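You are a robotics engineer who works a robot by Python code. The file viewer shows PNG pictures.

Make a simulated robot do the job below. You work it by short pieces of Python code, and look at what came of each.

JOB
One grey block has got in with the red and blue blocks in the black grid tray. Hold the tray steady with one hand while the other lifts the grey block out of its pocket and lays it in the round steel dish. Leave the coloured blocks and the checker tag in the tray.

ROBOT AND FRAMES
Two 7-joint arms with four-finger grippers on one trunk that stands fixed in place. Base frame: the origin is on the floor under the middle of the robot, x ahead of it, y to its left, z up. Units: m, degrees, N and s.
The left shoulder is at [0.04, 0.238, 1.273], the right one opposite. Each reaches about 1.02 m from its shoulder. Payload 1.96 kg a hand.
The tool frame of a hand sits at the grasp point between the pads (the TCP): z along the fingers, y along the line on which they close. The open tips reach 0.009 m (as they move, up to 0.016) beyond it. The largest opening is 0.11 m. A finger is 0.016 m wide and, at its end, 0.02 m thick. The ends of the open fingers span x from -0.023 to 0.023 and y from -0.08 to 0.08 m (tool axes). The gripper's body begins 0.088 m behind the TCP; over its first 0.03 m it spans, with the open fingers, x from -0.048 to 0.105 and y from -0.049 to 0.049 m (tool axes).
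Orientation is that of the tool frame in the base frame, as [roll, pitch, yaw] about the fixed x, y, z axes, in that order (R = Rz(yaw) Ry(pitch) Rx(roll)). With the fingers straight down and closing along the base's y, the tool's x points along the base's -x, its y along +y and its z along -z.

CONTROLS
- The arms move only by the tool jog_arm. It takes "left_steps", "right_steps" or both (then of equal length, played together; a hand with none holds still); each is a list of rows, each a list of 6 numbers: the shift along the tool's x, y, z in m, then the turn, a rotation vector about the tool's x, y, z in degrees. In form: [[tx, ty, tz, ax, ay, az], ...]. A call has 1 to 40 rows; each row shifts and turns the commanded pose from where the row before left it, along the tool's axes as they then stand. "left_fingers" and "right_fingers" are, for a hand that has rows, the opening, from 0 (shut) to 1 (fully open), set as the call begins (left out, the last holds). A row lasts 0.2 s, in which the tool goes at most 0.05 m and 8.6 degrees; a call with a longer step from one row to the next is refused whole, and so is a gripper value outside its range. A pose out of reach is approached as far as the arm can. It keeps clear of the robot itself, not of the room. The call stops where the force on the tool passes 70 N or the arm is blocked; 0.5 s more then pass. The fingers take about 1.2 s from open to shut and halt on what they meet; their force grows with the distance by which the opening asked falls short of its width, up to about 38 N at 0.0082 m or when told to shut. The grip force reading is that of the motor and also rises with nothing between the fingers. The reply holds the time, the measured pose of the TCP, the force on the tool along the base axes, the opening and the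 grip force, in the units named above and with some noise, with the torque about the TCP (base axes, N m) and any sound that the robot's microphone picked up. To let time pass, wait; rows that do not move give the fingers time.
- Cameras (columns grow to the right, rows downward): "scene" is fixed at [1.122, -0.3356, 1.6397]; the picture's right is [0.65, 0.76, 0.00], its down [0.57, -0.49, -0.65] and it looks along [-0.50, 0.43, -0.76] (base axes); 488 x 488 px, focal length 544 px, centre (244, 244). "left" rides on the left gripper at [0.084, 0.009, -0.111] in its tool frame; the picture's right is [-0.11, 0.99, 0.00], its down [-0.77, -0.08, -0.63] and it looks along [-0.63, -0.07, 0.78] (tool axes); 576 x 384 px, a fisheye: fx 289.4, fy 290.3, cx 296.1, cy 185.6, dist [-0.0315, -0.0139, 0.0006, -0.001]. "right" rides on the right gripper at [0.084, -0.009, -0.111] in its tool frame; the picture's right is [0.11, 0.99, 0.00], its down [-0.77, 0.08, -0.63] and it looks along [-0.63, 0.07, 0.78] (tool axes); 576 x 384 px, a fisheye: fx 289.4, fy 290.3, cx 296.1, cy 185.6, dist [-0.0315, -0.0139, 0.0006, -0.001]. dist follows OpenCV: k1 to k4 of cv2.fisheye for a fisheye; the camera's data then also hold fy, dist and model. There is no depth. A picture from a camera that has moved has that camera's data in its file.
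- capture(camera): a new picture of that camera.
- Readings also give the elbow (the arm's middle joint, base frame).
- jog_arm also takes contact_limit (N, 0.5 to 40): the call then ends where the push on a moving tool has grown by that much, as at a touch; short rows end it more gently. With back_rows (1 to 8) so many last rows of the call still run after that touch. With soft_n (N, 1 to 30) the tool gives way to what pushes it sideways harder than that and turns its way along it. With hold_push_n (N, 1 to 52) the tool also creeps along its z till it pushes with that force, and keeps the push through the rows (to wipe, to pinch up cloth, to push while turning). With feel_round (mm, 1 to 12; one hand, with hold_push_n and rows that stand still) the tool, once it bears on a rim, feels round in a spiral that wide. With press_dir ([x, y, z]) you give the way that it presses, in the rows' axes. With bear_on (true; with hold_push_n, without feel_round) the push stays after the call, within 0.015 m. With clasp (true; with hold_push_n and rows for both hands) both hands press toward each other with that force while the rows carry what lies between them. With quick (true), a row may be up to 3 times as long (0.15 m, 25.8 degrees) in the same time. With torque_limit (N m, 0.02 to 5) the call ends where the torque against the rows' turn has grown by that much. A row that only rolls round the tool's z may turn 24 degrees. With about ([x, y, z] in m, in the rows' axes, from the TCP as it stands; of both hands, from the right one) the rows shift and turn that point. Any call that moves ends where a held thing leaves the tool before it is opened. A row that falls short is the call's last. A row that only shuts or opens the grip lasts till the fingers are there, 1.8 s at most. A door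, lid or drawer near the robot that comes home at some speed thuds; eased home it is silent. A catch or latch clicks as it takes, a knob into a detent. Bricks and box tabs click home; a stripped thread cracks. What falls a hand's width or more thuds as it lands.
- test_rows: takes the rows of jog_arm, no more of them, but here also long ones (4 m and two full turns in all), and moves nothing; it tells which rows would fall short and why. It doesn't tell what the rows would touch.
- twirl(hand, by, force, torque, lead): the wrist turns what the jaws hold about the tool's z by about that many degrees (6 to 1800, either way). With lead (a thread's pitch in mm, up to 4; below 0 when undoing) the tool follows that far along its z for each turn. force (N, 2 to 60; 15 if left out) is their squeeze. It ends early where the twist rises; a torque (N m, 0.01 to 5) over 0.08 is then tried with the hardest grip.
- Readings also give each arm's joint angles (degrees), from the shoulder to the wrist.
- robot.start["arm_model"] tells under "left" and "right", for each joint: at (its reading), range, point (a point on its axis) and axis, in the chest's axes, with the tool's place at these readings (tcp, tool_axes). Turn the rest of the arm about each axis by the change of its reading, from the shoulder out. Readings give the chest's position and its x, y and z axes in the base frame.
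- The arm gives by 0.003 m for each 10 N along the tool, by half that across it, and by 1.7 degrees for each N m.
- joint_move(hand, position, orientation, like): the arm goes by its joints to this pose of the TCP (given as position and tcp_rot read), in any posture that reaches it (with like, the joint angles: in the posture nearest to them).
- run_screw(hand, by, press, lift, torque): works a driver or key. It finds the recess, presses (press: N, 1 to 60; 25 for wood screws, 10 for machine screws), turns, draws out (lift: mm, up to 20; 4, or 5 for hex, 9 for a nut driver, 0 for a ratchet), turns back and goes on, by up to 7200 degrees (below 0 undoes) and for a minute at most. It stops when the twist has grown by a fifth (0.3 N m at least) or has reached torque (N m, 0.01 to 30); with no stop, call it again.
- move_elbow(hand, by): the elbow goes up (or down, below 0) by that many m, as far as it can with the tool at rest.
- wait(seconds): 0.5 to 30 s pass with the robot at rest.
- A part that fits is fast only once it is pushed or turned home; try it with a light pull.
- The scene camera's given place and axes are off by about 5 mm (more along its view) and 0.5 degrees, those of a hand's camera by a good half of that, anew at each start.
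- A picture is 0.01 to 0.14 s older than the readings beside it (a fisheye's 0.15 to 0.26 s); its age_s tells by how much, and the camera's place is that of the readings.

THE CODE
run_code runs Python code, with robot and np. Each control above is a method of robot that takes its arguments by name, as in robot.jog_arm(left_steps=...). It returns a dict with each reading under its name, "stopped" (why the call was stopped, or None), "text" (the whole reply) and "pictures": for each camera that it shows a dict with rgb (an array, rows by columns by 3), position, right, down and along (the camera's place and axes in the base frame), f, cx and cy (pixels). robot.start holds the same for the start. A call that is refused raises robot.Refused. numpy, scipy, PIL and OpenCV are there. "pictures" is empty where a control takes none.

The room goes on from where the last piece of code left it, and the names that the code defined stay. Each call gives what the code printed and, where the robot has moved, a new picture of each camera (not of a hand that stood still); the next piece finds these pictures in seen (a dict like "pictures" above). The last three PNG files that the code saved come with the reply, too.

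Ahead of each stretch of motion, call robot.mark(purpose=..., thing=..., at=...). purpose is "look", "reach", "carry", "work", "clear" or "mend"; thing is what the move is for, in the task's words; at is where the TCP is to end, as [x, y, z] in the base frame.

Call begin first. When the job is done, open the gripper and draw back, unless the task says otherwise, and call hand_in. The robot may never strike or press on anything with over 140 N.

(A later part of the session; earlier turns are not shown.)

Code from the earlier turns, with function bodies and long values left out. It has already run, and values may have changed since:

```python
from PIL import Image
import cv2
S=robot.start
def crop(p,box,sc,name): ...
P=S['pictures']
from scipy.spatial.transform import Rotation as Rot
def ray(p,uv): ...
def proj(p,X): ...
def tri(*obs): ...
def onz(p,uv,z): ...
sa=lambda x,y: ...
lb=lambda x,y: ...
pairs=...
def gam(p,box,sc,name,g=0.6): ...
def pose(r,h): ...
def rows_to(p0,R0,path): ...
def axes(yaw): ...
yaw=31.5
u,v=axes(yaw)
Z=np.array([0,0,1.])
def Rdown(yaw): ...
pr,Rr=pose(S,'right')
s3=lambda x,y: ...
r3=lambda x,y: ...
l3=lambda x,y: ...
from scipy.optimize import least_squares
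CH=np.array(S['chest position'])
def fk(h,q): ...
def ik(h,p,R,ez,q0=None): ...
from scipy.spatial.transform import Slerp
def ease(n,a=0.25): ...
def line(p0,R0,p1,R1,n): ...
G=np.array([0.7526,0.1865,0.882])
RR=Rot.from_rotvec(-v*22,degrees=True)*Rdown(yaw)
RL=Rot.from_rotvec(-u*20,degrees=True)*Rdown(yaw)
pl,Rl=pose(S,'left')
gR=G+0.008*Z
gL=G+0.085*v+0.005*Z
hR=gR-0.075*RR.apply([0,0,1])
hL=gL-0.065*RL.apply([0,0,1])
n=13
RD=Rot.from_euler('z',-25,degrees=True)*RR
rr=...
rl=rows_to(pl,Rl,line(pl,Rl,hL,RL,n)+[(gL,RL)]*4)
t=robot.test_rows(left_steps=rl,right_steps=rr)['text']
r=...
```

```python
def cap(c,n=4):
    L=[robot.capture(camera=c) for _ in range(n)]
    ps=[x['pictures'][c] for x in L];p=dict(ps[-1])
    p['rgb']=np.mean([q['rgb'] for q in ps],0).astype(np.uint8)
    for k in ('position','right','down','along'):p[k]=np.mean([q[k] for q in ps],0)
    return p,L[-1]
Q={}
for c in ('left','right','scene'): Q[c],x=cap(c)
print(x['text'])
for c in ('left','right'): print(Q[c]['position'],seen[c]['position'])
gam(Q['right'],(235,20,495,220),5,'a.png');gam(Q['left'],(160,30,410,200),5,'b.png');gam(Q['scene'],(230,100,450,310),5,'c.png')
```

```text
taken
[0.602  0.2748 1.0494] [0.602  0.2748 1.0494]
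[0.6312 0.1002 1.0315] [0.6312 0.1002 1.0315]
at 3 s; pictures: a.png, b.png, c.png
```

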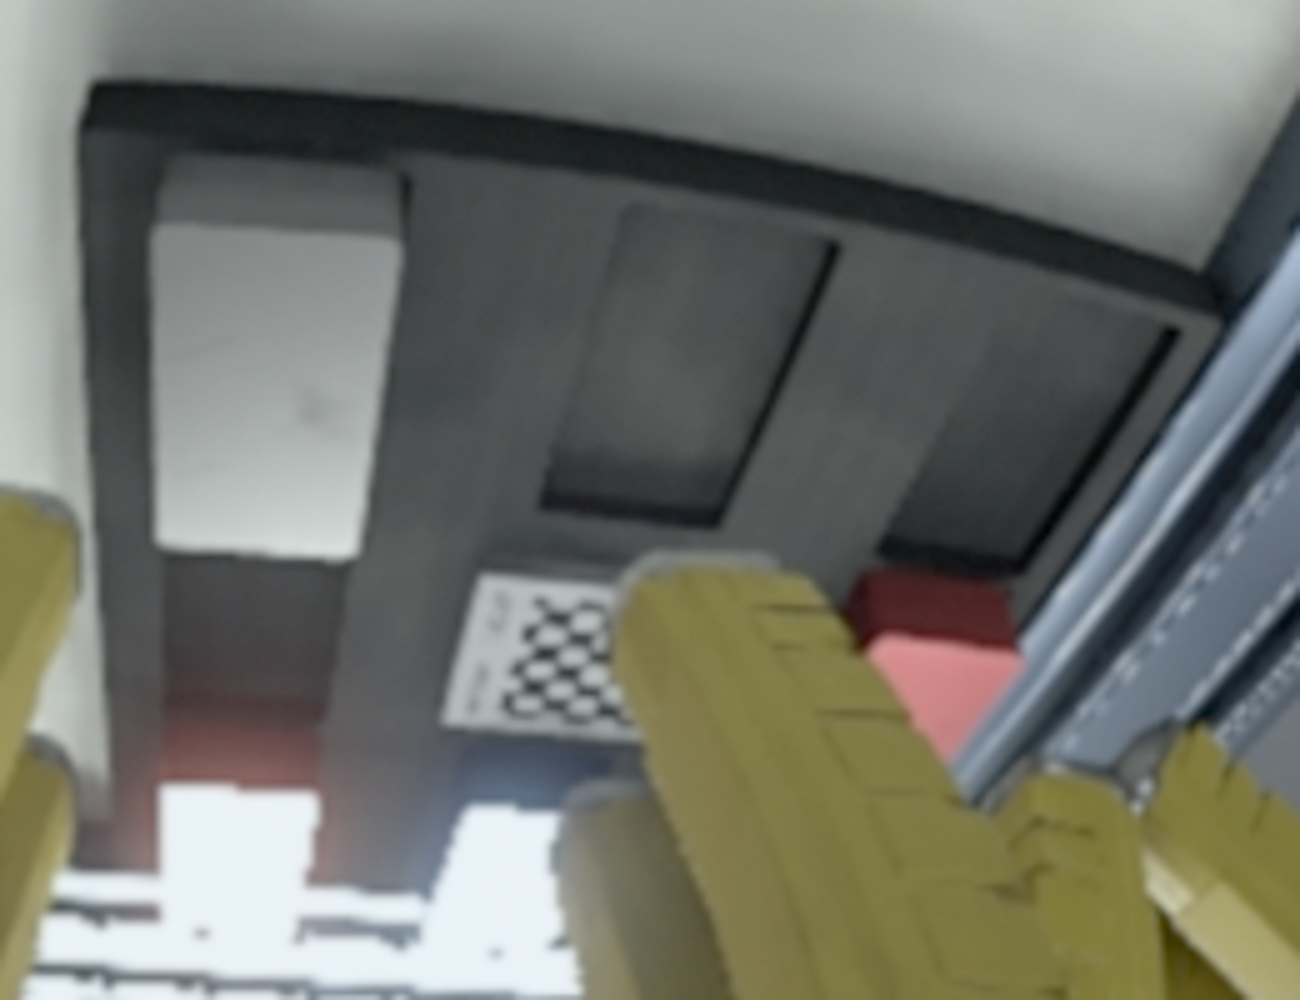

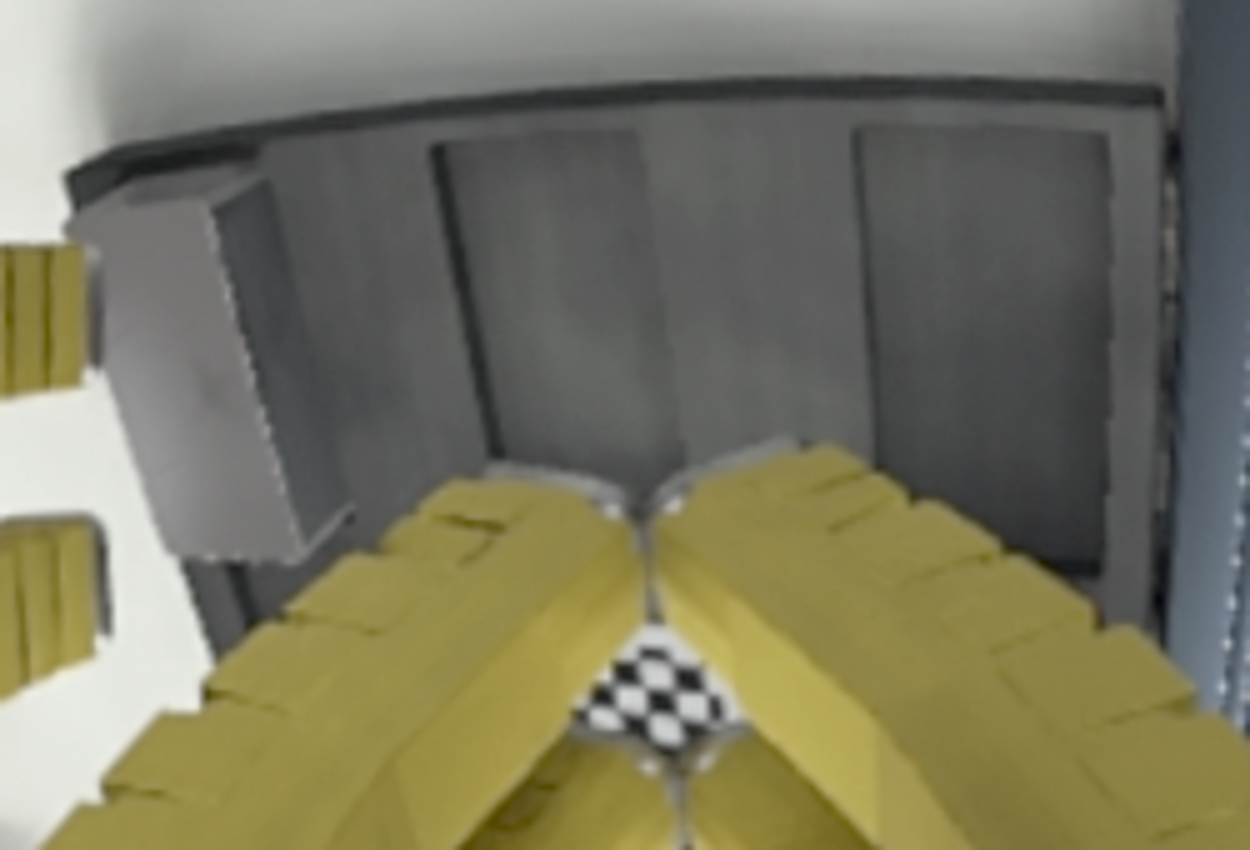

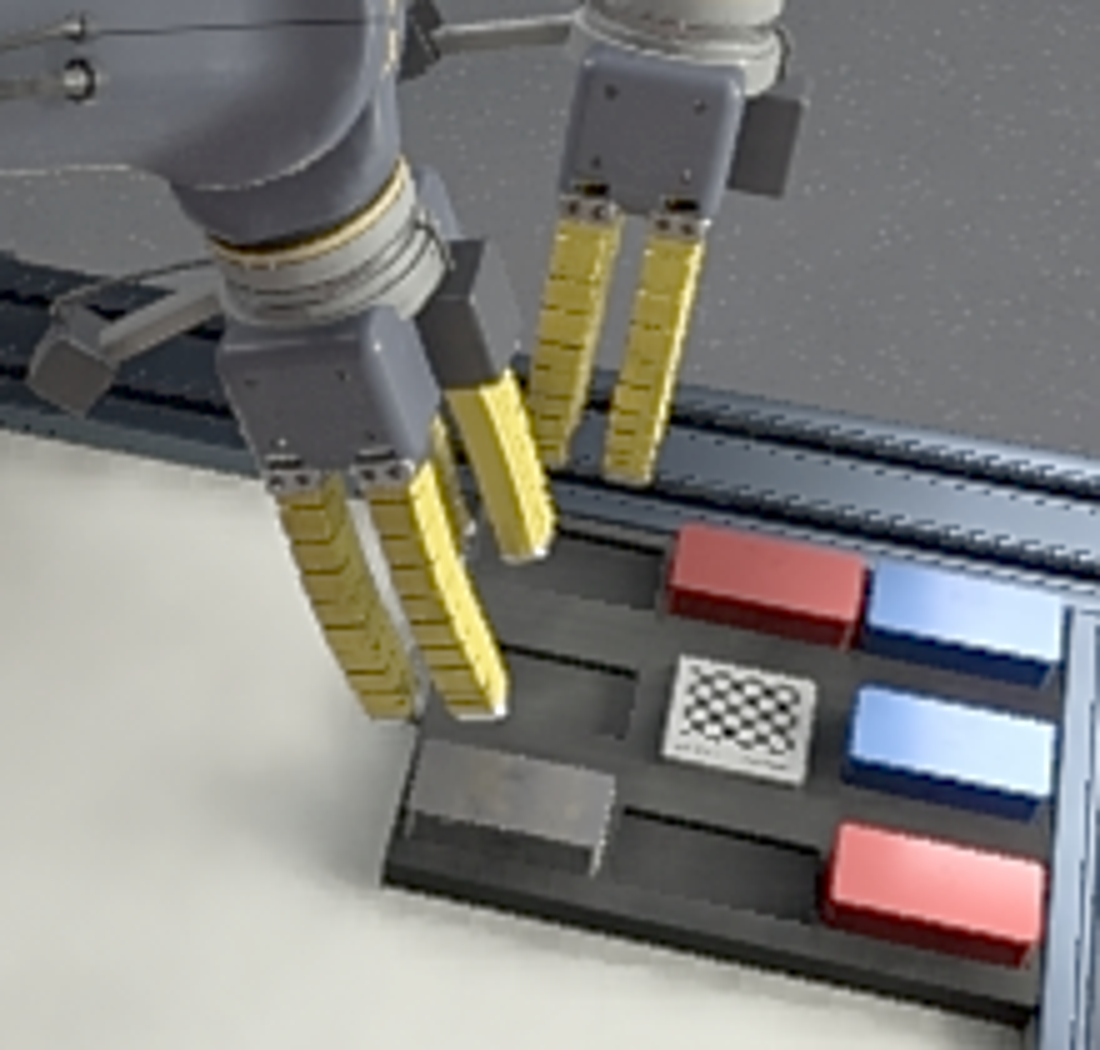

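```python
ra=lambda x,y:(235+x/5,20+y/5); la=lambda x,y:(160+x/5,30+y/5); sc_=lambda x,y:(230+x/5,100+y/5)
obs=[]
for k,(a,b) in pairs.items():
    obs+=[(k,'scene',P['scene'],sa(*a))]
    if k not in('tray4',): obs+=[(k,'left',P['left'],lb(*b))]
for k,a in dict(grey1=(403,238),grey2=(358,559),grey3=(157,548),grey4=(152,225),tray4=(81,127),tray4b=(93,82),tray1=(1220,316),M4=(625,203),M1=(841,241),M2=(721,527),M3=(538,508),T1=(1183,328),T2=(1020,575),tag4=(478,573),tag3=(443,724),gb1=(398,170),redA4=(872,634)).items(): obs.append((k,'right',Q['right'],ra(*a)))
for k,a in dict(grey1=(212,209),grey2=(301,560),grey3=(172,553),tray1=(1161,106),tray4b=(65,175),M4=(429,146),M1=(637,130),T4=(852,128),T1=(1110,133),T2=(1100,578),gb1=(268,176)).items(): obs.append((k,'left',Q['left'],la(*a)))
for k,a in dict(M1=(188,282),M2=(406,325),T1=(229,138)).items(): obs.append((k,'scene',P['scene'],sa(*a)))
for k,a in dict(M4=(262,249),M3=(394,399),M2=(487,357),T4=(461,149),T2=(690,275)).items(): obs.append((k,'left',P['left'],lb(*a)))
obs+=[('dish','scene',P['scene'],(160+430/6,300+424/6)),('dish','right',P['right'],(215+420/8,195+301/8)),
('estop','scene',P['scene'],s3(291,803)),('estop','left',P['left'],l3(65,622)),
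('pc','scene',P['scene'],s3(392,648)),('pc','right',P['right'],r3(522,590)),('pc','left',P['left'],l3(106,553)),
('pc2','scene',P['scene'],s3(63,577)),('pc2','right',P['right'],r3(337,302)),
('tc','scene',P['scene'],s3(666,193)),('tc','left',P['left'],l3(621,14)),
('fc','scene',P['scene'],s3(526,64)),('fc','right',P['right'],r3(1349,132))]
def corr(p,e):
    M=np.stack([p['right'],p['down'],p['along']],1);q=dict(p)
    q['position']=p['position']+M@e[:3];M2=M@Rot.from_rotvec(e[3:]).as_matrix()
    q['right'],q['down'],q['along']=M2.T;return q
def bundle(obs):
    names=sorted({o[0] for o in obs});cams=['scene','left','right']
    X0=np.array([tri(*[(o[2],o[3]) for o in obs if o[0]==k])[0] for k in names])
    sg=np.array([[.004,.004,.007]+[.007]*3,[.002]*3+[.004]*3,[.002]*3+[.004]*3])
    groups=[[k for k in names if k[:-1] in('grey','redA','redB','blueM')],[k for k in names if k[:-1] in('M','T','tray')],[k for k in names if k[:-1]=='tag']]
    def f(x):
        E=x[:18].reshape(3,6);X=dict(zip(names,x[18:].reshape(-1,3)))
        res=[(proj(corr(p,E[cams.index(c)]),X[k])[0]-uv)/0.7 for k,c,p,uv in obs]+[(E/sg).ravel()]
        for g in groups:
            z=np.array([X[k][2] for k in g]);res.append((z-z.mean())/0.0005)
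        return np.concatenate(res)
    s=least_squares(f,np.r_[np.zeros(18),X0.ravel()],loss='soft_l1',x_scale=0.002)
    print('rms px',0.7*np.sqrt(np.mean(s.fun[:2*len(obs)]**2)))
    return dict(zip(cams,s.x[:18].reshape(3,6))),dict(zip(names,s.x[18:].reshape(-1,3)))
E,X=bundle(obs);print(E)
G=np.mean([X['grey%d'%i] for i in (1,2,3,4)],0);print('G',G)
for k in X: print(k,X[k],round((X[k]-G)@u,4),round((X[k]-G)@v,4))
for a,b in (('grey1','grey2'),('grey4','grey3'),('grey4','redB3'),('tray4','tray1'),('M1','M2')):
    d=X[b]-X[a];print(a,b,np.degrees(np.arctan2(d[1],d[0])),np.linalg.norm(d))
```

```text
rms px 0.6789587385369787
{'scene': array([ 0.0043,  0.0047,  0.0072, -0.0073, -0.006 ,  0.015 ]), 'left': array([ 0.0039,  0.0005,  0.0001, -0.0003, -0.0026,  0.0003]), 'right': array([-0.0005,  0.0003, -0.0015,  0.0021,  0.0003,  0.0002])}
G [0.7605 0.1823 0.8727]
M1 [0.6855 0.2341 0.8566] -0.0368 0.0834
M2 [0.7435 0.2715 0.8566] 0.0321 0.085
M3 [0.7627 0.2426 0.8567] 0.0334 0.0503
M4 [0.7045 0.205  0.8567] -0.0359 0.0487
T1 [0.6492 0.2909 0.8565] -0.0381 0.1507
T2 [0.7084 0.3278 0.8566] 0.0316 0.1513
T4 [0.6683 0.2611 0.8565] -0.0374 0.1154
blueM1 [0.8122 0.314  0.8728] 0.1129 0.0853
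blueM2 [0.8705 0.3501 0.8729] 0.1815 0.0857
blueM3 [0.8892 0.3214 0.8729] 0.1825 0.0514
blueM4 [0.83   0.2863 0.8728] 0.1137 0.0524
dish [ 0.7996 -0.0887  0.851 ] -0.1083 -0.2515
estop [ 0.7226 -0.269   0.9201] -0.2681 -0.365
fc [0.2904 0.1788 0.8588] -0.4026 0.2427
gb1 [0.724  0.1778 0.8545] -0.0335 0.0152
grey1 [0.7232 0.1783 0.8724] -0.0339 0.0161
grey2 [0.7793 0.2143 0.8731] 0.0328 0.0175
grey3 [0.7982 0.1871 0.8726] 0.0347 -0.0156
grey4 [0.7413 0.1494 0.8727] -0.0336 -0.018
pc [ 0.6735 -0.1833  0.9038] -0.2652 -0.2663
pc2 [ 0.521  -0.2913  0.9057] -0.4517 -0.2786
redA1 [0.7116 0.3323 0.8726] 0.0367 0.1535
redA2 [0.772  0.3679 0.8729] 0.1068 0.1522
redA3 [0.7904 0.3394 0.8729] 0.1076 0.1184
redA4 [0.7314 0.3016 0.8726] 0.0375 0.1169
redB1 [0.8466 0.2595 0.8725] 0.1138 0.0208
redB2 [0.9061 0.2956 0.8729] 0.1834 0.0206
redB3 [0.9251 0.266  0.8729] 0.1842 -0.0146
redB4 [0.8656 0.2298 0.8727] 0.1145 -0.0144
tag1 [0.7516 0.2862 0.8611] 0.0467 0.0932
tag2 [0.7946 0.3128 0.8613] 0.0973 0.0935
tag3 [0.8222 0.272  0.8611] 0.0994 0.0443
tag4 [0.7797 0.2435 0.8611] 0.0484 0.0422
tc [0.4538 0.1732 0.8453] -0.2662 0.1525
tray1 [0.6418 0.2942 0.8563] -0.0427 0.1574
tray4 [0.7437 0.136  0.8564] -0.0385 -0.0307
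tray4b [0.7373 0.1339 0.8552] -0.045 -0.0291
grey1 grey2 32.65292565167273 0.06670984388180948
grey4 grey3 33.56041802193535 0.06826312269541832
grey4 redB3 32.40075075821325 0.21774742605987038
tray4 tray1 122.79488040066558 0.18809981193369218
M1 M2 32.8289772630373 0.06896511533939353
at 3 s; pictures: none, as the robot has not moved
```

```python
w=robot.wait(seconds=0.5);print(w['text'])
Q2={}
for c in ('left','right'):
    Q2[c],x=cap(c);print(Q2[c]['position']-Q[c]['position'],Q2[c]['along']-Q[c]['along'])
    g=lambda p:cv2.cvtColor(p['rgb'],cv2.COLOR_RGB2GRAY)[20:115,200:450].astype(np.float32)
    print(cv2.phaseCorrelate(g(Q[c]),g(Q2[c])))
def intool(h,p,uv,r,x):
    o,d=ray(p,uv);t,R=pose(r,h);o=R.inv().apply(o-t);d=R.inv().apply(d);return o+d*(x-o[0])/d[0]
for cc in (0,1):
    pL=corr(Q['left'],E['left']*cc);pR=corr(Q['right'],E['right']*cc)
    print('L',[intool('left',pL,la(*a),r,x) for a,x in (((643,525),.023),((655,615),.007),((678,775),-.007),((482,462),.023),((800,438),.023))])
    print('R',[intool('right',pR,ra(*a),r,x) for a,x in (((78,540),.021),((612,600),.021),((75,790),-.009),((553,840),-.009),((775,552),.023))])
gam(Q['right'],(180,95,440,235),5,'a.png');gam(Q['left'],(220,100,360,220),8,'b.png')
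```

```text
clock: 3.6
left_position: [0.697, 0.2777, 0.9493]
left_tcp_rot: [-160.0, 0.2, -148.3]
left_contact_force: [-0.4, -0.7, -1.3]
left_mean force: [-0.04, 0.15, 0.01]
left_torque: [0.02, -0.01, -0.02]
left_grip_width: 0.0
left_grip_force: 26.4
left_joint angles: [66.9, 43.5, -67.8, 83.5, -126.1, 89.7, -139.3]
left_elbow: [0.3573, 0.521, 1.1508]
right_position: [0.7289, 0.1689, 0.9602]
right_tcp_rot: [-180.0, 21.8, -148.5]
right_contact_force: [-0.1, 0.2, -1.2]
right_mean force: [-0.08, -0.31, 0.15]
right_torque: [0.01, 0.02, 0.01]
right_grip_width: 0.0543
right_grip_force: 2.9
right_joint angles: [82.5, -5.5, -93.9, 57.3, -128.7, 76.8, -166.4]
right_elbow: [0.4744, -0.1632, 1.2133]
chest position: [-0.0003, 0.0003, 1.2727]
chest axes: [[1.0, 0.0, 0.0], [0.0, 1.0, 0.0], [0.0, 0.0, 1.0]]
[-0.0002  0.0001 -0.0001] [0.0004 0.0002 0.0005]
((0.9665758310130883, 0.361087779398126), 0.8478670202891032)
[-0.0001  0.     -0.0001] [0.001  0.0002 0.0015]
((0.5211355259203003, -0.28858220771868304), 0.9937424765427907)
L [array([ 0.023 ,  0.0012, -0.0026]), array([0.007 , 0.0002, 0.0082]), array([-0.007 ,  0.001 ,  0.0007]), array([ 0.023 , -0.0146,  0.0133]), array([0.023 , 0.0156, 0.0116])]
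R [array([ 0.021 , -0.0218,  0.0073]), array([0.021 , 0.0281, 0.0055]), array([-0.009 , -0.0219,  0.0083]), array([-0.009 ,  0.0287,  0.0065]), array([0.023 , 0.0474, 0.0165])]
L [array([ 0.023 ,  0.0049, -0.0046]), array([0.007 , 0.0039, 0.0065]), array([-0.007 ,  0.0046, -0.0007]), array([ 0.023 , -0.0107,  0.0111]), array([0.023 , 0.0191, 0.0094])]
R [array([ 0.021 , -0.0226,  0.0078]), array([0.021 , 0.028 , 0.0059]), array([-0.009 , -0.0226,  0.0083]), array([-0.009 ,  0.0285,  0.0065]), array([0.023 , 0.0476, 0.0172])]
at 4 s; pictures: scene, a.png, b.png
```

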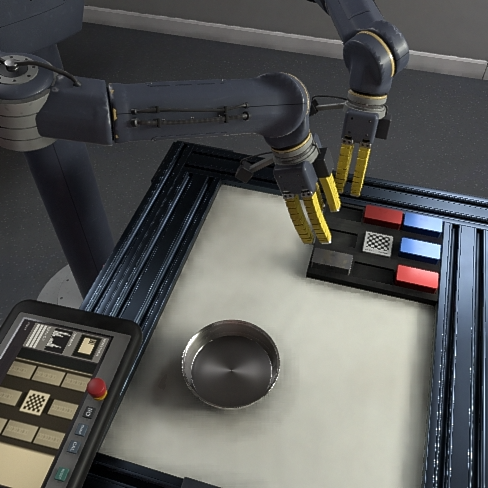

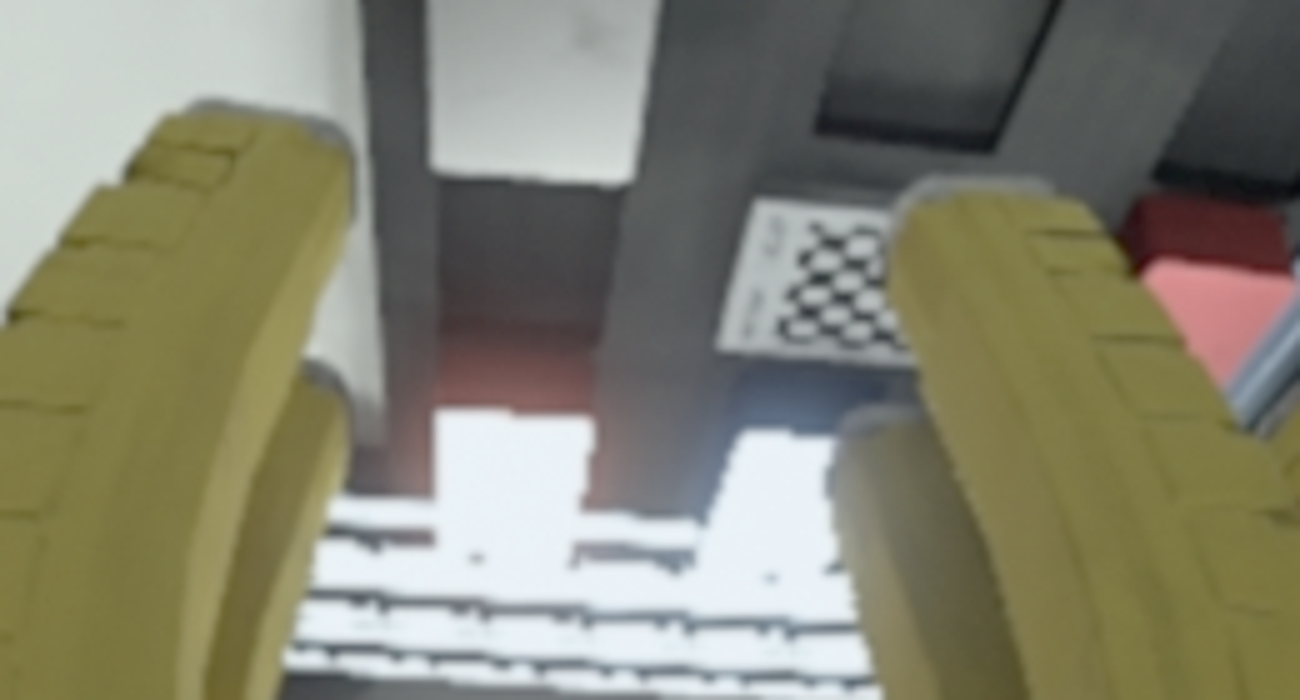

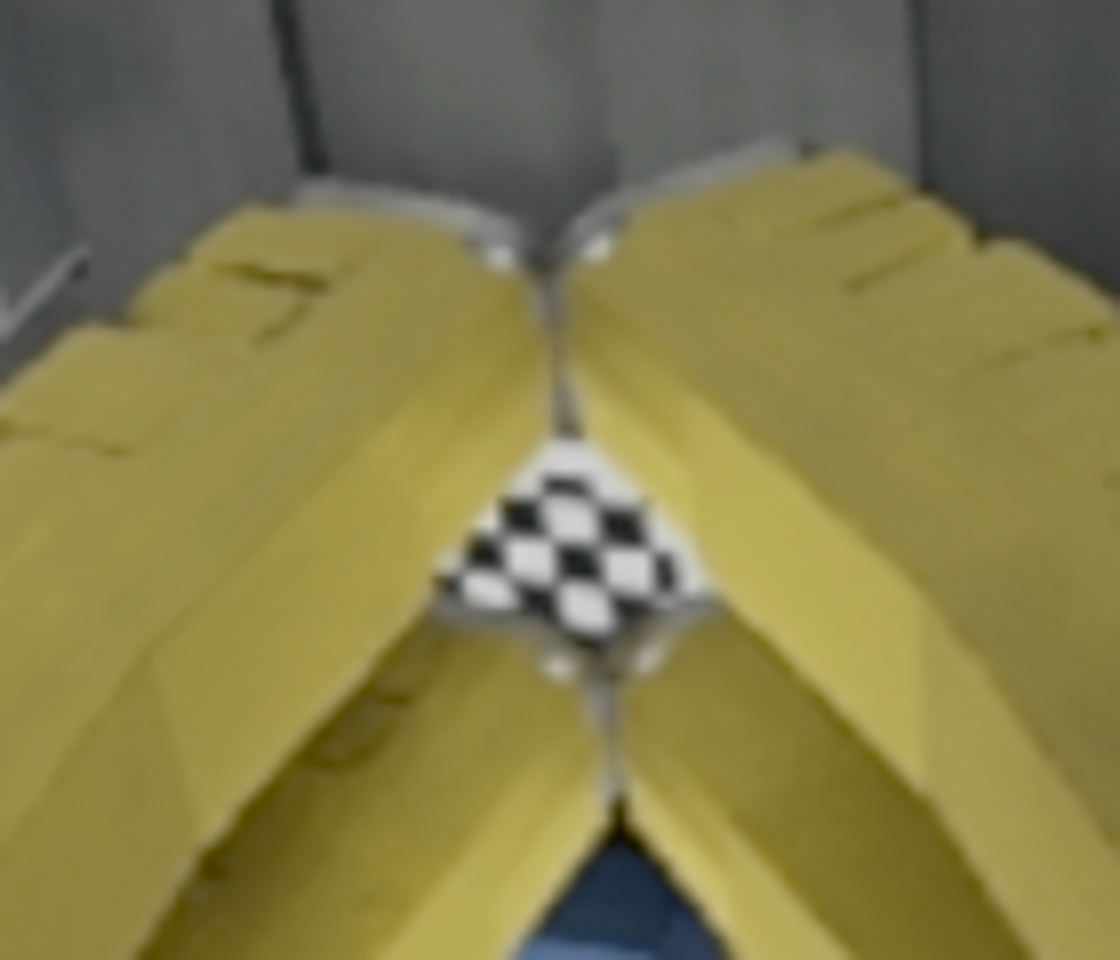

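```python
def rect(h,p,r,x=0.023,yr=(-0.085,0.085),zr=(-0.05,0.03),sc=7000):
    t,R=pose(r,h);ys=np.arange(yr[0],yr[1],1/sc);zs=np.arange(zr[0],zr[1],1/sc)
    Y,Zz=np.meshgrid(ys,zs);W=R.apply(np.stack([np.full(Y.size,x),Y.ravel(),Zz.ravel()],1))+t
    uv=(proj(p,W)-0.5).reshape(*Y.shape,2).astype(np.float32)
    im=cv2.remap((255*(p['rgb']/255.)**0.6).astype(np.uint8),uv[...,0],uv[...,1],cv2.INTER_CUBIC)
    for y in np.arange(-0.08,0.081,0.01): cv2.line(im,(int((y-yr[0])*sc),0),(int((y-yr[0])*sc),im.shape[0]),(255,0,0) if abs(y)<1e-6 else (0,200,255),1)
    for z in np.arange(-0.05,0.031,0.01): cv2.line(im,(0,int((z-zr[0])*sc)),(im.shape[1],int((z-zr[0])*sc)),(255,0,0) if abs(z)<1e-6 else (0,200,255),1)
    return im
Image.fromarray(rect('right',Q2['right'],w)).save('a.png')
Image.fromarray(rect('left',Q2['left'],w)).save('b.png')
Image.fromarray(np.vstack([rect('right',P['right'],S),rect('left',P['left'],S)])).save('c.png')
```

```text
at 4 s; pictures: a.png, b.png, c.png
```

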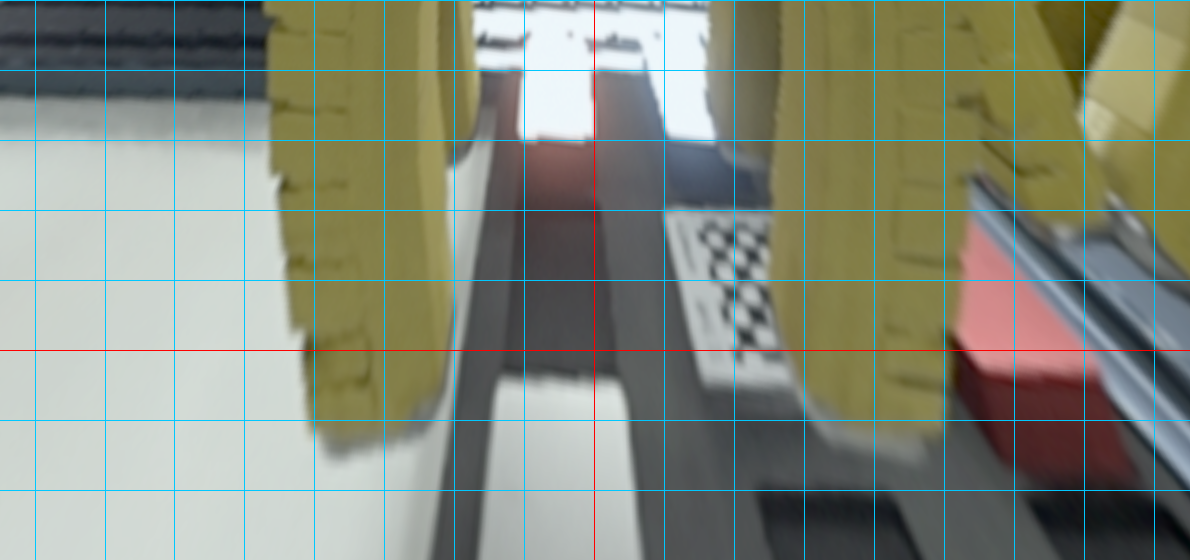

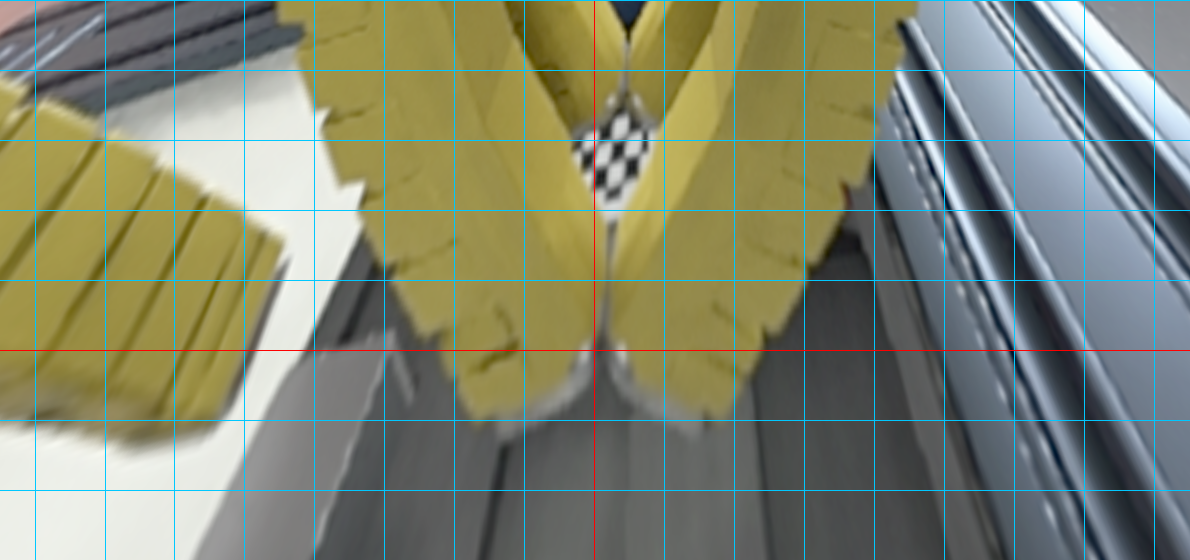

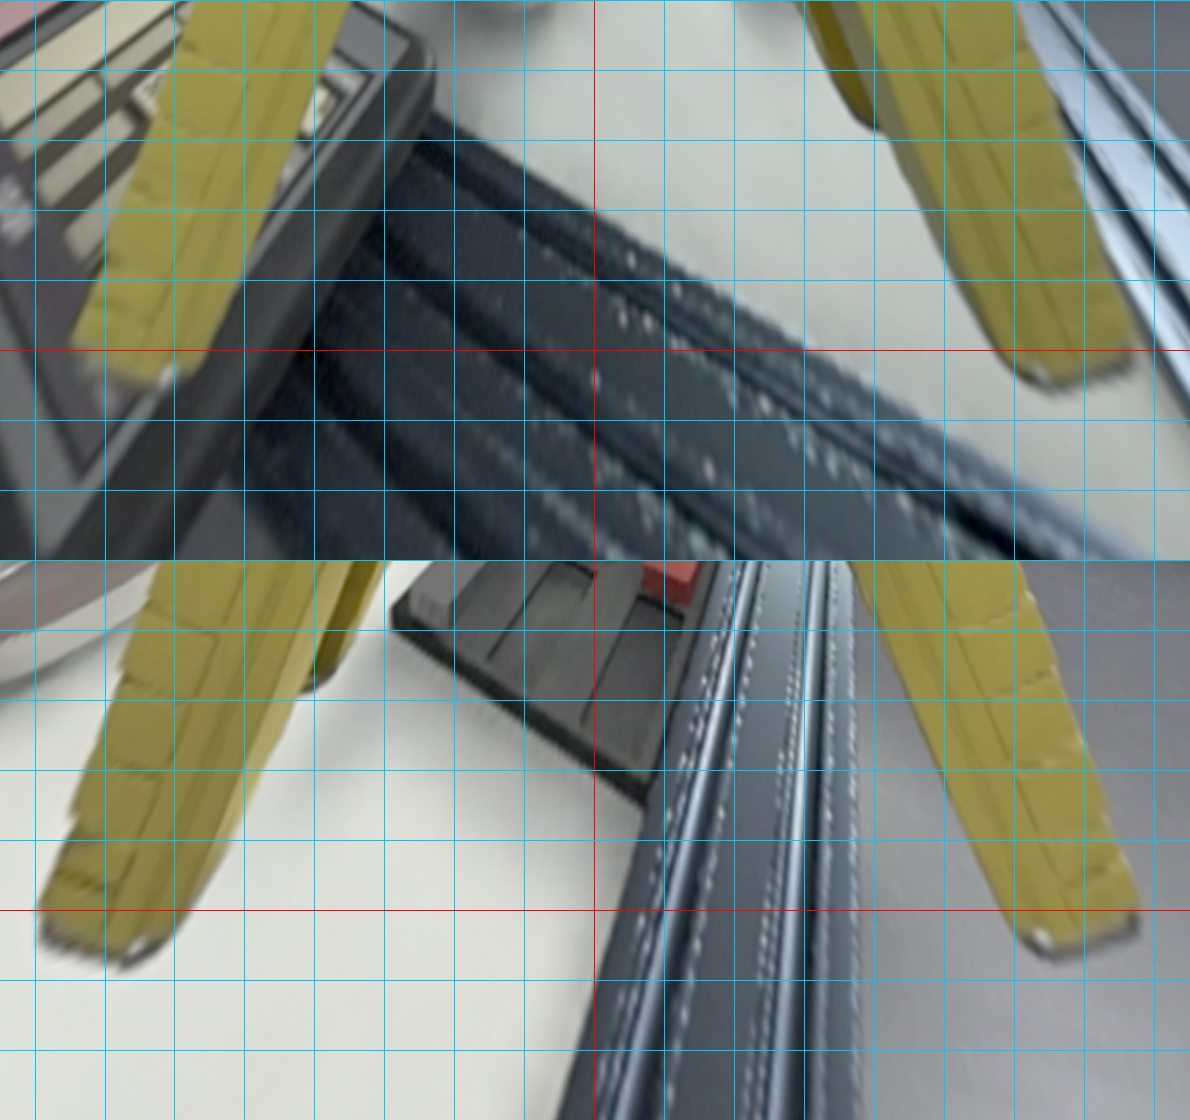

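```python
obs2=[]
gray=lambda p:cv2.cvtColor((255*(p['rgb']/255.)**0.6).astype(np.uint8),cv2.COLOR_RGB2GRAY)
for k,c,p,uv in obs:
    if c!='scene' and p is Q[c]:
        n_,st,_=cv2.calcOpticalFlowPyrLK(gray(p),gray(Q2[c]),np.array([[uv]],np.float32),None,winSize=(13,13),maxLevel=0)
        print(c,k,n_[0,0]-uv,end=';')
        obs2.append((k,c,Q2[c],tuple(map(float,n_[0,0]))))
    else: obs2.append((k,c,p,uv))
def bundle(obs):
    names=sorted({o[0] for o in obs});cams=['scene','left','right']
    X0=np.array([tri(*[(o[2],o[3]) for o in obs if o[0]==k])[0] for k in names])
    sg=np.array([[.004,.004,.007]+[.007]*3,[.002]*3+[.004]*3,[.002]*3+[.004]*3])
    groups=[[k for k in names if k[:-1] in('grey','redA','redB','blueM')],[k for k in names if k[:-1] in('M','T','tray')],[k for k in names if k[:-1]=='tag']]
    def f(x):
        E=x[:18].reshape(3,6);X=dict(zip(names,x[18:].reshape(-1,3)))
        res=[(proj(corr(p,E[cams.index(c)]),X[k])[0]-uv)/0.9 for k,c,p,uv in obs]+[(E/sg).ravel()]
        for g in groups:
            z=np.array([X[k][2] for k in g]);res.append((z-z.mean())/0.0005)
        pL=corr(Q['left'],E[1]);pR=corr(Q['right'],E[2])
        res.append(np.array([intool('left',pL,la(643,525),r0,.02)[1],intool('right',pR,ra(78,540),r0,.017)[1]/2+intool('right',pR,ra(612,600),r0,.017)[1]/2])/0.0003)
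        return np.concatenate(res)
    s=least_squares(f,np.r_[np.zeros(18),X0.ravel()],loss='soft_l1',x_scale=0.002,max_nfev=25)
    print('rms px',0.9*np.sqrt(np.mean(s.fun[:2*len(obs)]**2)))
    return dict(zip(cams,s.x[:18].reshape(3,6))),dict(zip(names,s.x[18:].reshape(-1,3)))
r0=r
obs2=[o for o in obs2 if o[0]!='tray4b']
E,X=bundle(obs2);print(E)
G=np.mean([X['grey%d'%i] for i in (1,2,3,4)],0);print('G',G)
yaw=32.6;u,v=axes(yaw)
for k in X:
    if k[:3] not in('red','blu'):print(k,X[k],round((X[k]-G)@u,4),round((X[k]-G)@v,4))
for a,b in (('grey1','grey2'),('grey4','grey3'),('grey4','redB3'),('tray4','tray1'),('M1','M2')):
    d=X[b]-X[a];print(a,b,np.degrees(np.arctan2(d[1],d[0])),np.linalg.norm(d))
zt=X['M1'][2]
pr,Rr=pose(w,'right');pl,Rl=pose(w,'left')
RL=Rot.from_rotvec(-u*20,degrees=True)*Rdown(yaw)
gL=G+0.091*v-0.003*u;gL[2]=zt+0.0177
def grasp(t,du=0):
    R=Rot.from_rotvec(-v*t,degrees=True)*Rdown(yaw)
    g=G+du*u-R.apply([0.015,0,0.005]);g[2]=zt-R.apply([0.023,0,0.016])[2];return g,R
for t in (22,24,26,28,30):
    g,R=grasp(t)
    print(t,g,robot.test_rows(right_steps=rows_to(pr,Rr,[(g+0.025*Z,R),(g-0.004*Z,R),(g+0.07*Z,R)]),left_steps=rows_to(pl,Rl,[(gL,RL)]*3))['text'],ik('right',g,R,1.2)[0].round())
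```

```text
right grey1 [ 0.984 -0.815];right grey2 [ 1.0099 -0.5289];right grey3 [ 0.6947 -0.852 ];right grey4 [ 0.9578 -0.8275];right tray4 [ 0.8893 -1.2189];right tray4b [ 0.7768 -0.8322];right tray1 [ 0.9983 -0.6306];right M4 [ 1.1245 -0.792 ];right M1 [ 0.9923 -0.795 ];right M2 [ 0.6509 -0.4293];right M3 [ 0.8489 -0.5804];right T1 [ 1.0017 -0.533 ];right T2 [ 1.0182 -0.6947];right tag4 [ 0.7644 -0.6191];right tag3 [ 0.6063 -0.6333];right gb1 [ 0.8861 -1.0227];right redA4 [ 0.1667 -0.377 ];left grey1 [0.3694 0.0273];left grey2 [ 0.4593 -0.1235];left grey3 [0.8092 0.2531];left tray1 [1.1763 0.3845];left tray4b [ 0.571  -0.0636];left M4 [ 0.7523 -0.0756];left M1 [ 0.2184 -0.0858];left T4 [ 1.2045 -0.1093];left T1 [0.8839 0.0209];left T2 [0.67   0.5171];left gb1 [ 0.3565 -0.2129];rms px 0.4965014303661881
{'scene': array([ 0.002 ,  0.0051,  0.0036, -0.0087, -0.0054,  0.0124]), 'left': array([-0.0007, -0.0004, -0.0008, -0.0047,  0.0013, -0.0012]), 'right': array([-0.0037,  0.0003, -0.0021,  0.0007, -0.0004, -0.0002])}
G [0.7614 0.1795 0.8738]
M1 [0.6866 0.2309 0.8576] -0.0354 0.0836
M2 [0.7446 0.2687 0.8575] 0.0338 0.0842
M3 [0.7636 0.2399 0.8575] 0.0344 0.0496
M4 [0.7054 0.2021 0.8576] -0.035 0.0492
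T1 [0.65   0.2879 0.8574] -0.0355 0.1513
T2 [0.7094 0.3253 0.8574] 0.0347 0.1508
T4 [0.669  0.2582 0.8574] -0.0355 0.1161
dish [ 0.8011 -0.0919  0.8518] -0.1128 -0.2501
estop [ 0.7242 -0.2725  0.9205] -0.2749 -0.3607
fc [0.2917 0.1749 0.8595] -0.3982 0.2492
gb1 [0.7247 0.1748 0.8558] -0.0335 0.0158
grey1 [0.7239 0.1753 0.8736] -0.0339 0.0166
grey2 [0.7805 0.2117 0.8741] 0.0333 0.0168
grey3 [0.7993 0.1845 0.8737] 0.0346 -0.0162
grey4 [0.7421 0.1466 0.8738] -0.0341 -0.0173
pc [ 0.6749 -0.1867  0.9042] -0.2702 -0.2619
pc2 [ 0.5223 -0.2951  0.9056] -0.4571 -0.271
tag1 [0.7524 0.2834 0.8621] 0.0483 0.0924
tag2 [0.7955 0.3103 0.8622] 0.0991 0.0918
tag3 [0.8232 0.2693 0.8621] 0.1004 0.0423
tag4 [0.7806 0.2407 0.8621] 0.0491 0.0412
tc [0.4545 0.1696 0.8457] -0.264 0.157
tray1 [0.6425 0.2913 0.8572] -0.04 0.1582
tray4 [0.7444 0.1332 0.8573] -0.0393 -0.0298
grey1 grey2 32.759535574412425 0.06722143379661688
grey4 grey3 33.48920504230141 0.06869977020408234
grey4 redB3 32.46334625046221 0.21832781973967288
tray4 tray1 122.79825937241675 0.18798931742745542
M1 M2 33.05976954776401 0.06920016141641955
22 [0.7716 0.186  0.881 ] right hand would fall short: row 1, 2, 3 (row 1: joint 7 at its end (1 is at the shoulder); short by 0.016 m and 0.0 degrees; another posture of the arm reaches the last pose) [  83.  -21. -129.   25.  -79.   55. -182.]
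24 [0.7713 0.1858 0.8816] right hand would fall short: row 2 (row 2: joint 7 at its end (1 is at the shoulder); short by 0.024 m and 0.0 degrees; another posture of the arm reaches the last pose) [  82.  -17. -120.   32.  -92.   54. -176.]
26 [0.771  0.1856 0.882 ] every row is in reach [  82.  -15. -117.   36.  -98.   52. -170.]
28 [0.7706 0.1854 0.8825] every row is in reach [  82.  -13. -116.   40. -103.   50. -166.]
30 [0.7703 0.1852 0.8829] every row is in reach [  82.  -12. -115.   43. -107.   48. -161.]
at 4 s; pictures: scene
```

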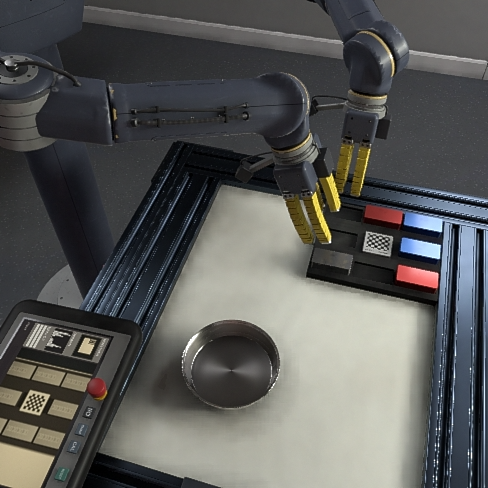

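```python
yaw=32.8;u,v=axes(yaw)
RL=Rot.from_rotvec(-u*20,degrees=True)*Rdown(yaw)
gR,RR=grasp(28)
n=6
rl=rows_to(pl,Rl,line(pl,Rl,gL+0.006*Z,RL,n));rr=rows_to(pr,Rr,line(pr,Rr,gR+0.024*Z,RR,n))
robot.mark(purpose='reach',thing='black grid tray (left hand) and grey block (right hand)',at=(gL+0.006*Z).tolist())
r=robot.jog_arm(left_steps=rl,right_steps=rr);print(r['text'])
if not r['stopped'] and np.linalg.norm(np.array(r['left_position'])-gL-0.006*Z)<0.004:
    robot.mark(purpose='work',thing='black grid tray',at=gL.tolist())
    try:
        r=robot.jog_arm(left_steps=[[0]*6]*8,hold_push_n=16,bear_on=True,press_dir=RL.inv().apply(-Z).tolist());print(r['text'])
    except robot.Refused as e: print('refused',e)
```

```text
clock: 5.3
left_position: [0.7111, 0.2527, 0.8799]
left_tcp_rot: [-160.1, -0.1, -147.4]
left_contact_force: [-0.7, 0.2, -0.4]
left_torque: [0.04, -0.04, 0.0]
left_grip_width: 0.0
left_grip_force: 25.9
left_joint angles: [61.8, 38.4, -67.2, 77.2, -128.3, 84.3, -138.6]
left_elbow: [0.3708, 0.4893, 1.1105]
right_position: [0.7705, 0.1857, 0.9071]
right_tcp_rot: [-179.9, 28.2, -147.3]
right_contact_force: [0.7, 0.1, -0.2]
right_torque: [-0.04, 0.01, 0.01]
right_grip_width: 0.0543
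right_grip_force: 3.7
right_joint angles: [76.4, -10.4, -92.3, 43.0, -129.1, 64.0, -170.8]
right_elbow: [0.4565, -0.125, 1.1698]
left joints allow a turn about the tool's z of: [40.0, -330.0]
right joints allow a turn about the tool's z of: [360.0, 0.0]
chest position: [-0.0003, 0.0003, 1.2727]
chest axes: [[1.0, -0.0001, 0.0], [0.0001, 1.0, 0.0], [0.0, 0.0, 1.0]]
clock: 7.0
left_position: [0.7094, 0.2547, 0.8762]
left_tcp_rot: [-160.2, 0.0, -147.4]
left_contact_force: [-1.4, -2.2, 16.4]
left_mean force: [-1.33, -0.56, 12.28]
left_still pressing with: 16
left_torque: [0.13, 0.12, 0.0]
left_grip_width: 0.0
left_grip_force: 27.5
left_joint angles: [61.5, 38.2, -67.4, 76.7, -128.3, 83.6, -138.6]
left_elbow: [0.3673, 0.4895, 1.1083]
right_position: [0.7697, 0.187, 0.907]
right_tcp_rot: [-179.9, 28.2, -147.2]
right_contact_force: [-0.3, -0.1, 0.1]
right_mean force: [-0.08, 0.0, 0.23]
right_torque: [-0.01, 0.02, 0.01]
right_grip_width: 0.0543
right_grip_force: 3.2
right_joint angles: [76.4, -10.4, -92.3, 43.0, -129.2, 63.9, -170.7]
right_elbow: [0.4565, -0.125, 1.1698]
left joints allow a turn about the tool's z of: [40.0, -330.0]
chest position: [-0.0011, -0.0011, 1.2735]
chest axes: [[1.0, 0.0, 0.0005], [0.0, 1.0, 0.0002], [-0.0005, -0.0002, 1.0]]
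at 7 s; pictures: scene, right, left
```

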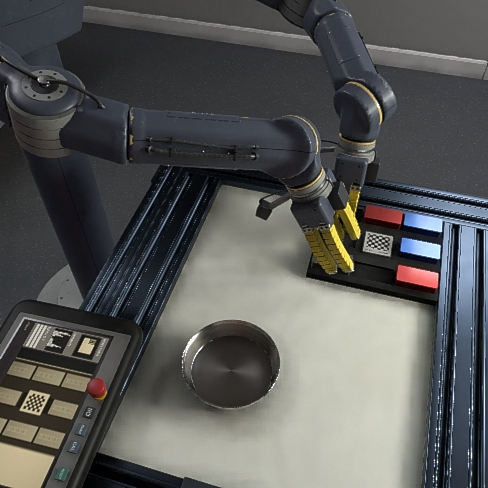

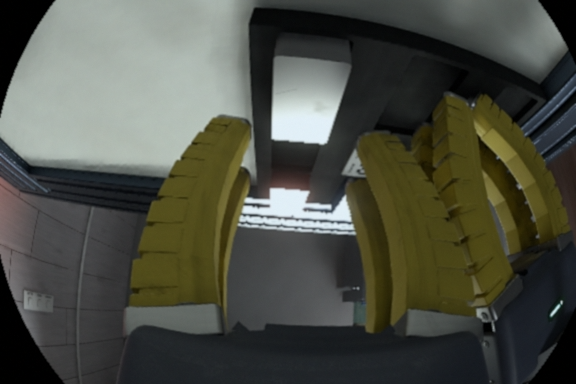

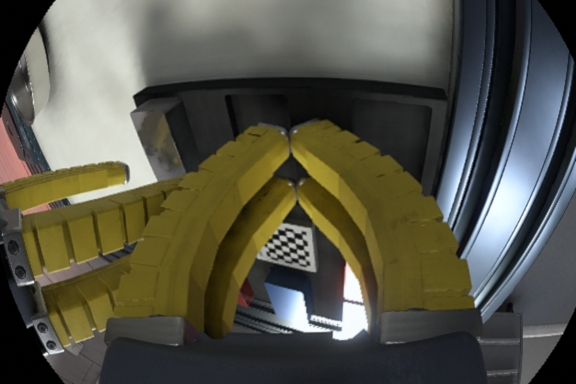

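```python
def over(c,p,pts,box,sc,name):
    a=(255*(p['rgb']/255.)**0.6).astype(np.uint8)
    im=Image.fromarray(a).crop(box);im=np.array(im.resize((im.width*sc,im.height*sc),Image.BICUBIC))
    for q in proj(corr(p,E[c]),np.array(pts)): cv2.circle(im,(int((q[0]-box[0])*sc),int((q[1]-box[1])*sc)),5,(255,0,0),1)
    Image.fromarray(im).save(name)
ks=['grey1','grey2','grey3','grey4','tray1','tray4','M1','M4','T1','T4','tag4','tag2']
over('right',seen['right'],[X[k] for k in ks],(200,0,560,220),4,'a.png')
over('left',seen['left'],[X[k] for k in ks],(100,60,460,290),4,'b.png')
pr,Rr=pose(r,'right')
print(robot.test_rows(right_steps=rows_to(pr,Rr,[(gR,RR),(gR-0.005*Z,RR),(gR+0.06*Z,RR)]))['text'])
```

```text
every row is in reach
at 7 s; pictures: scene, a.png, b.png
```

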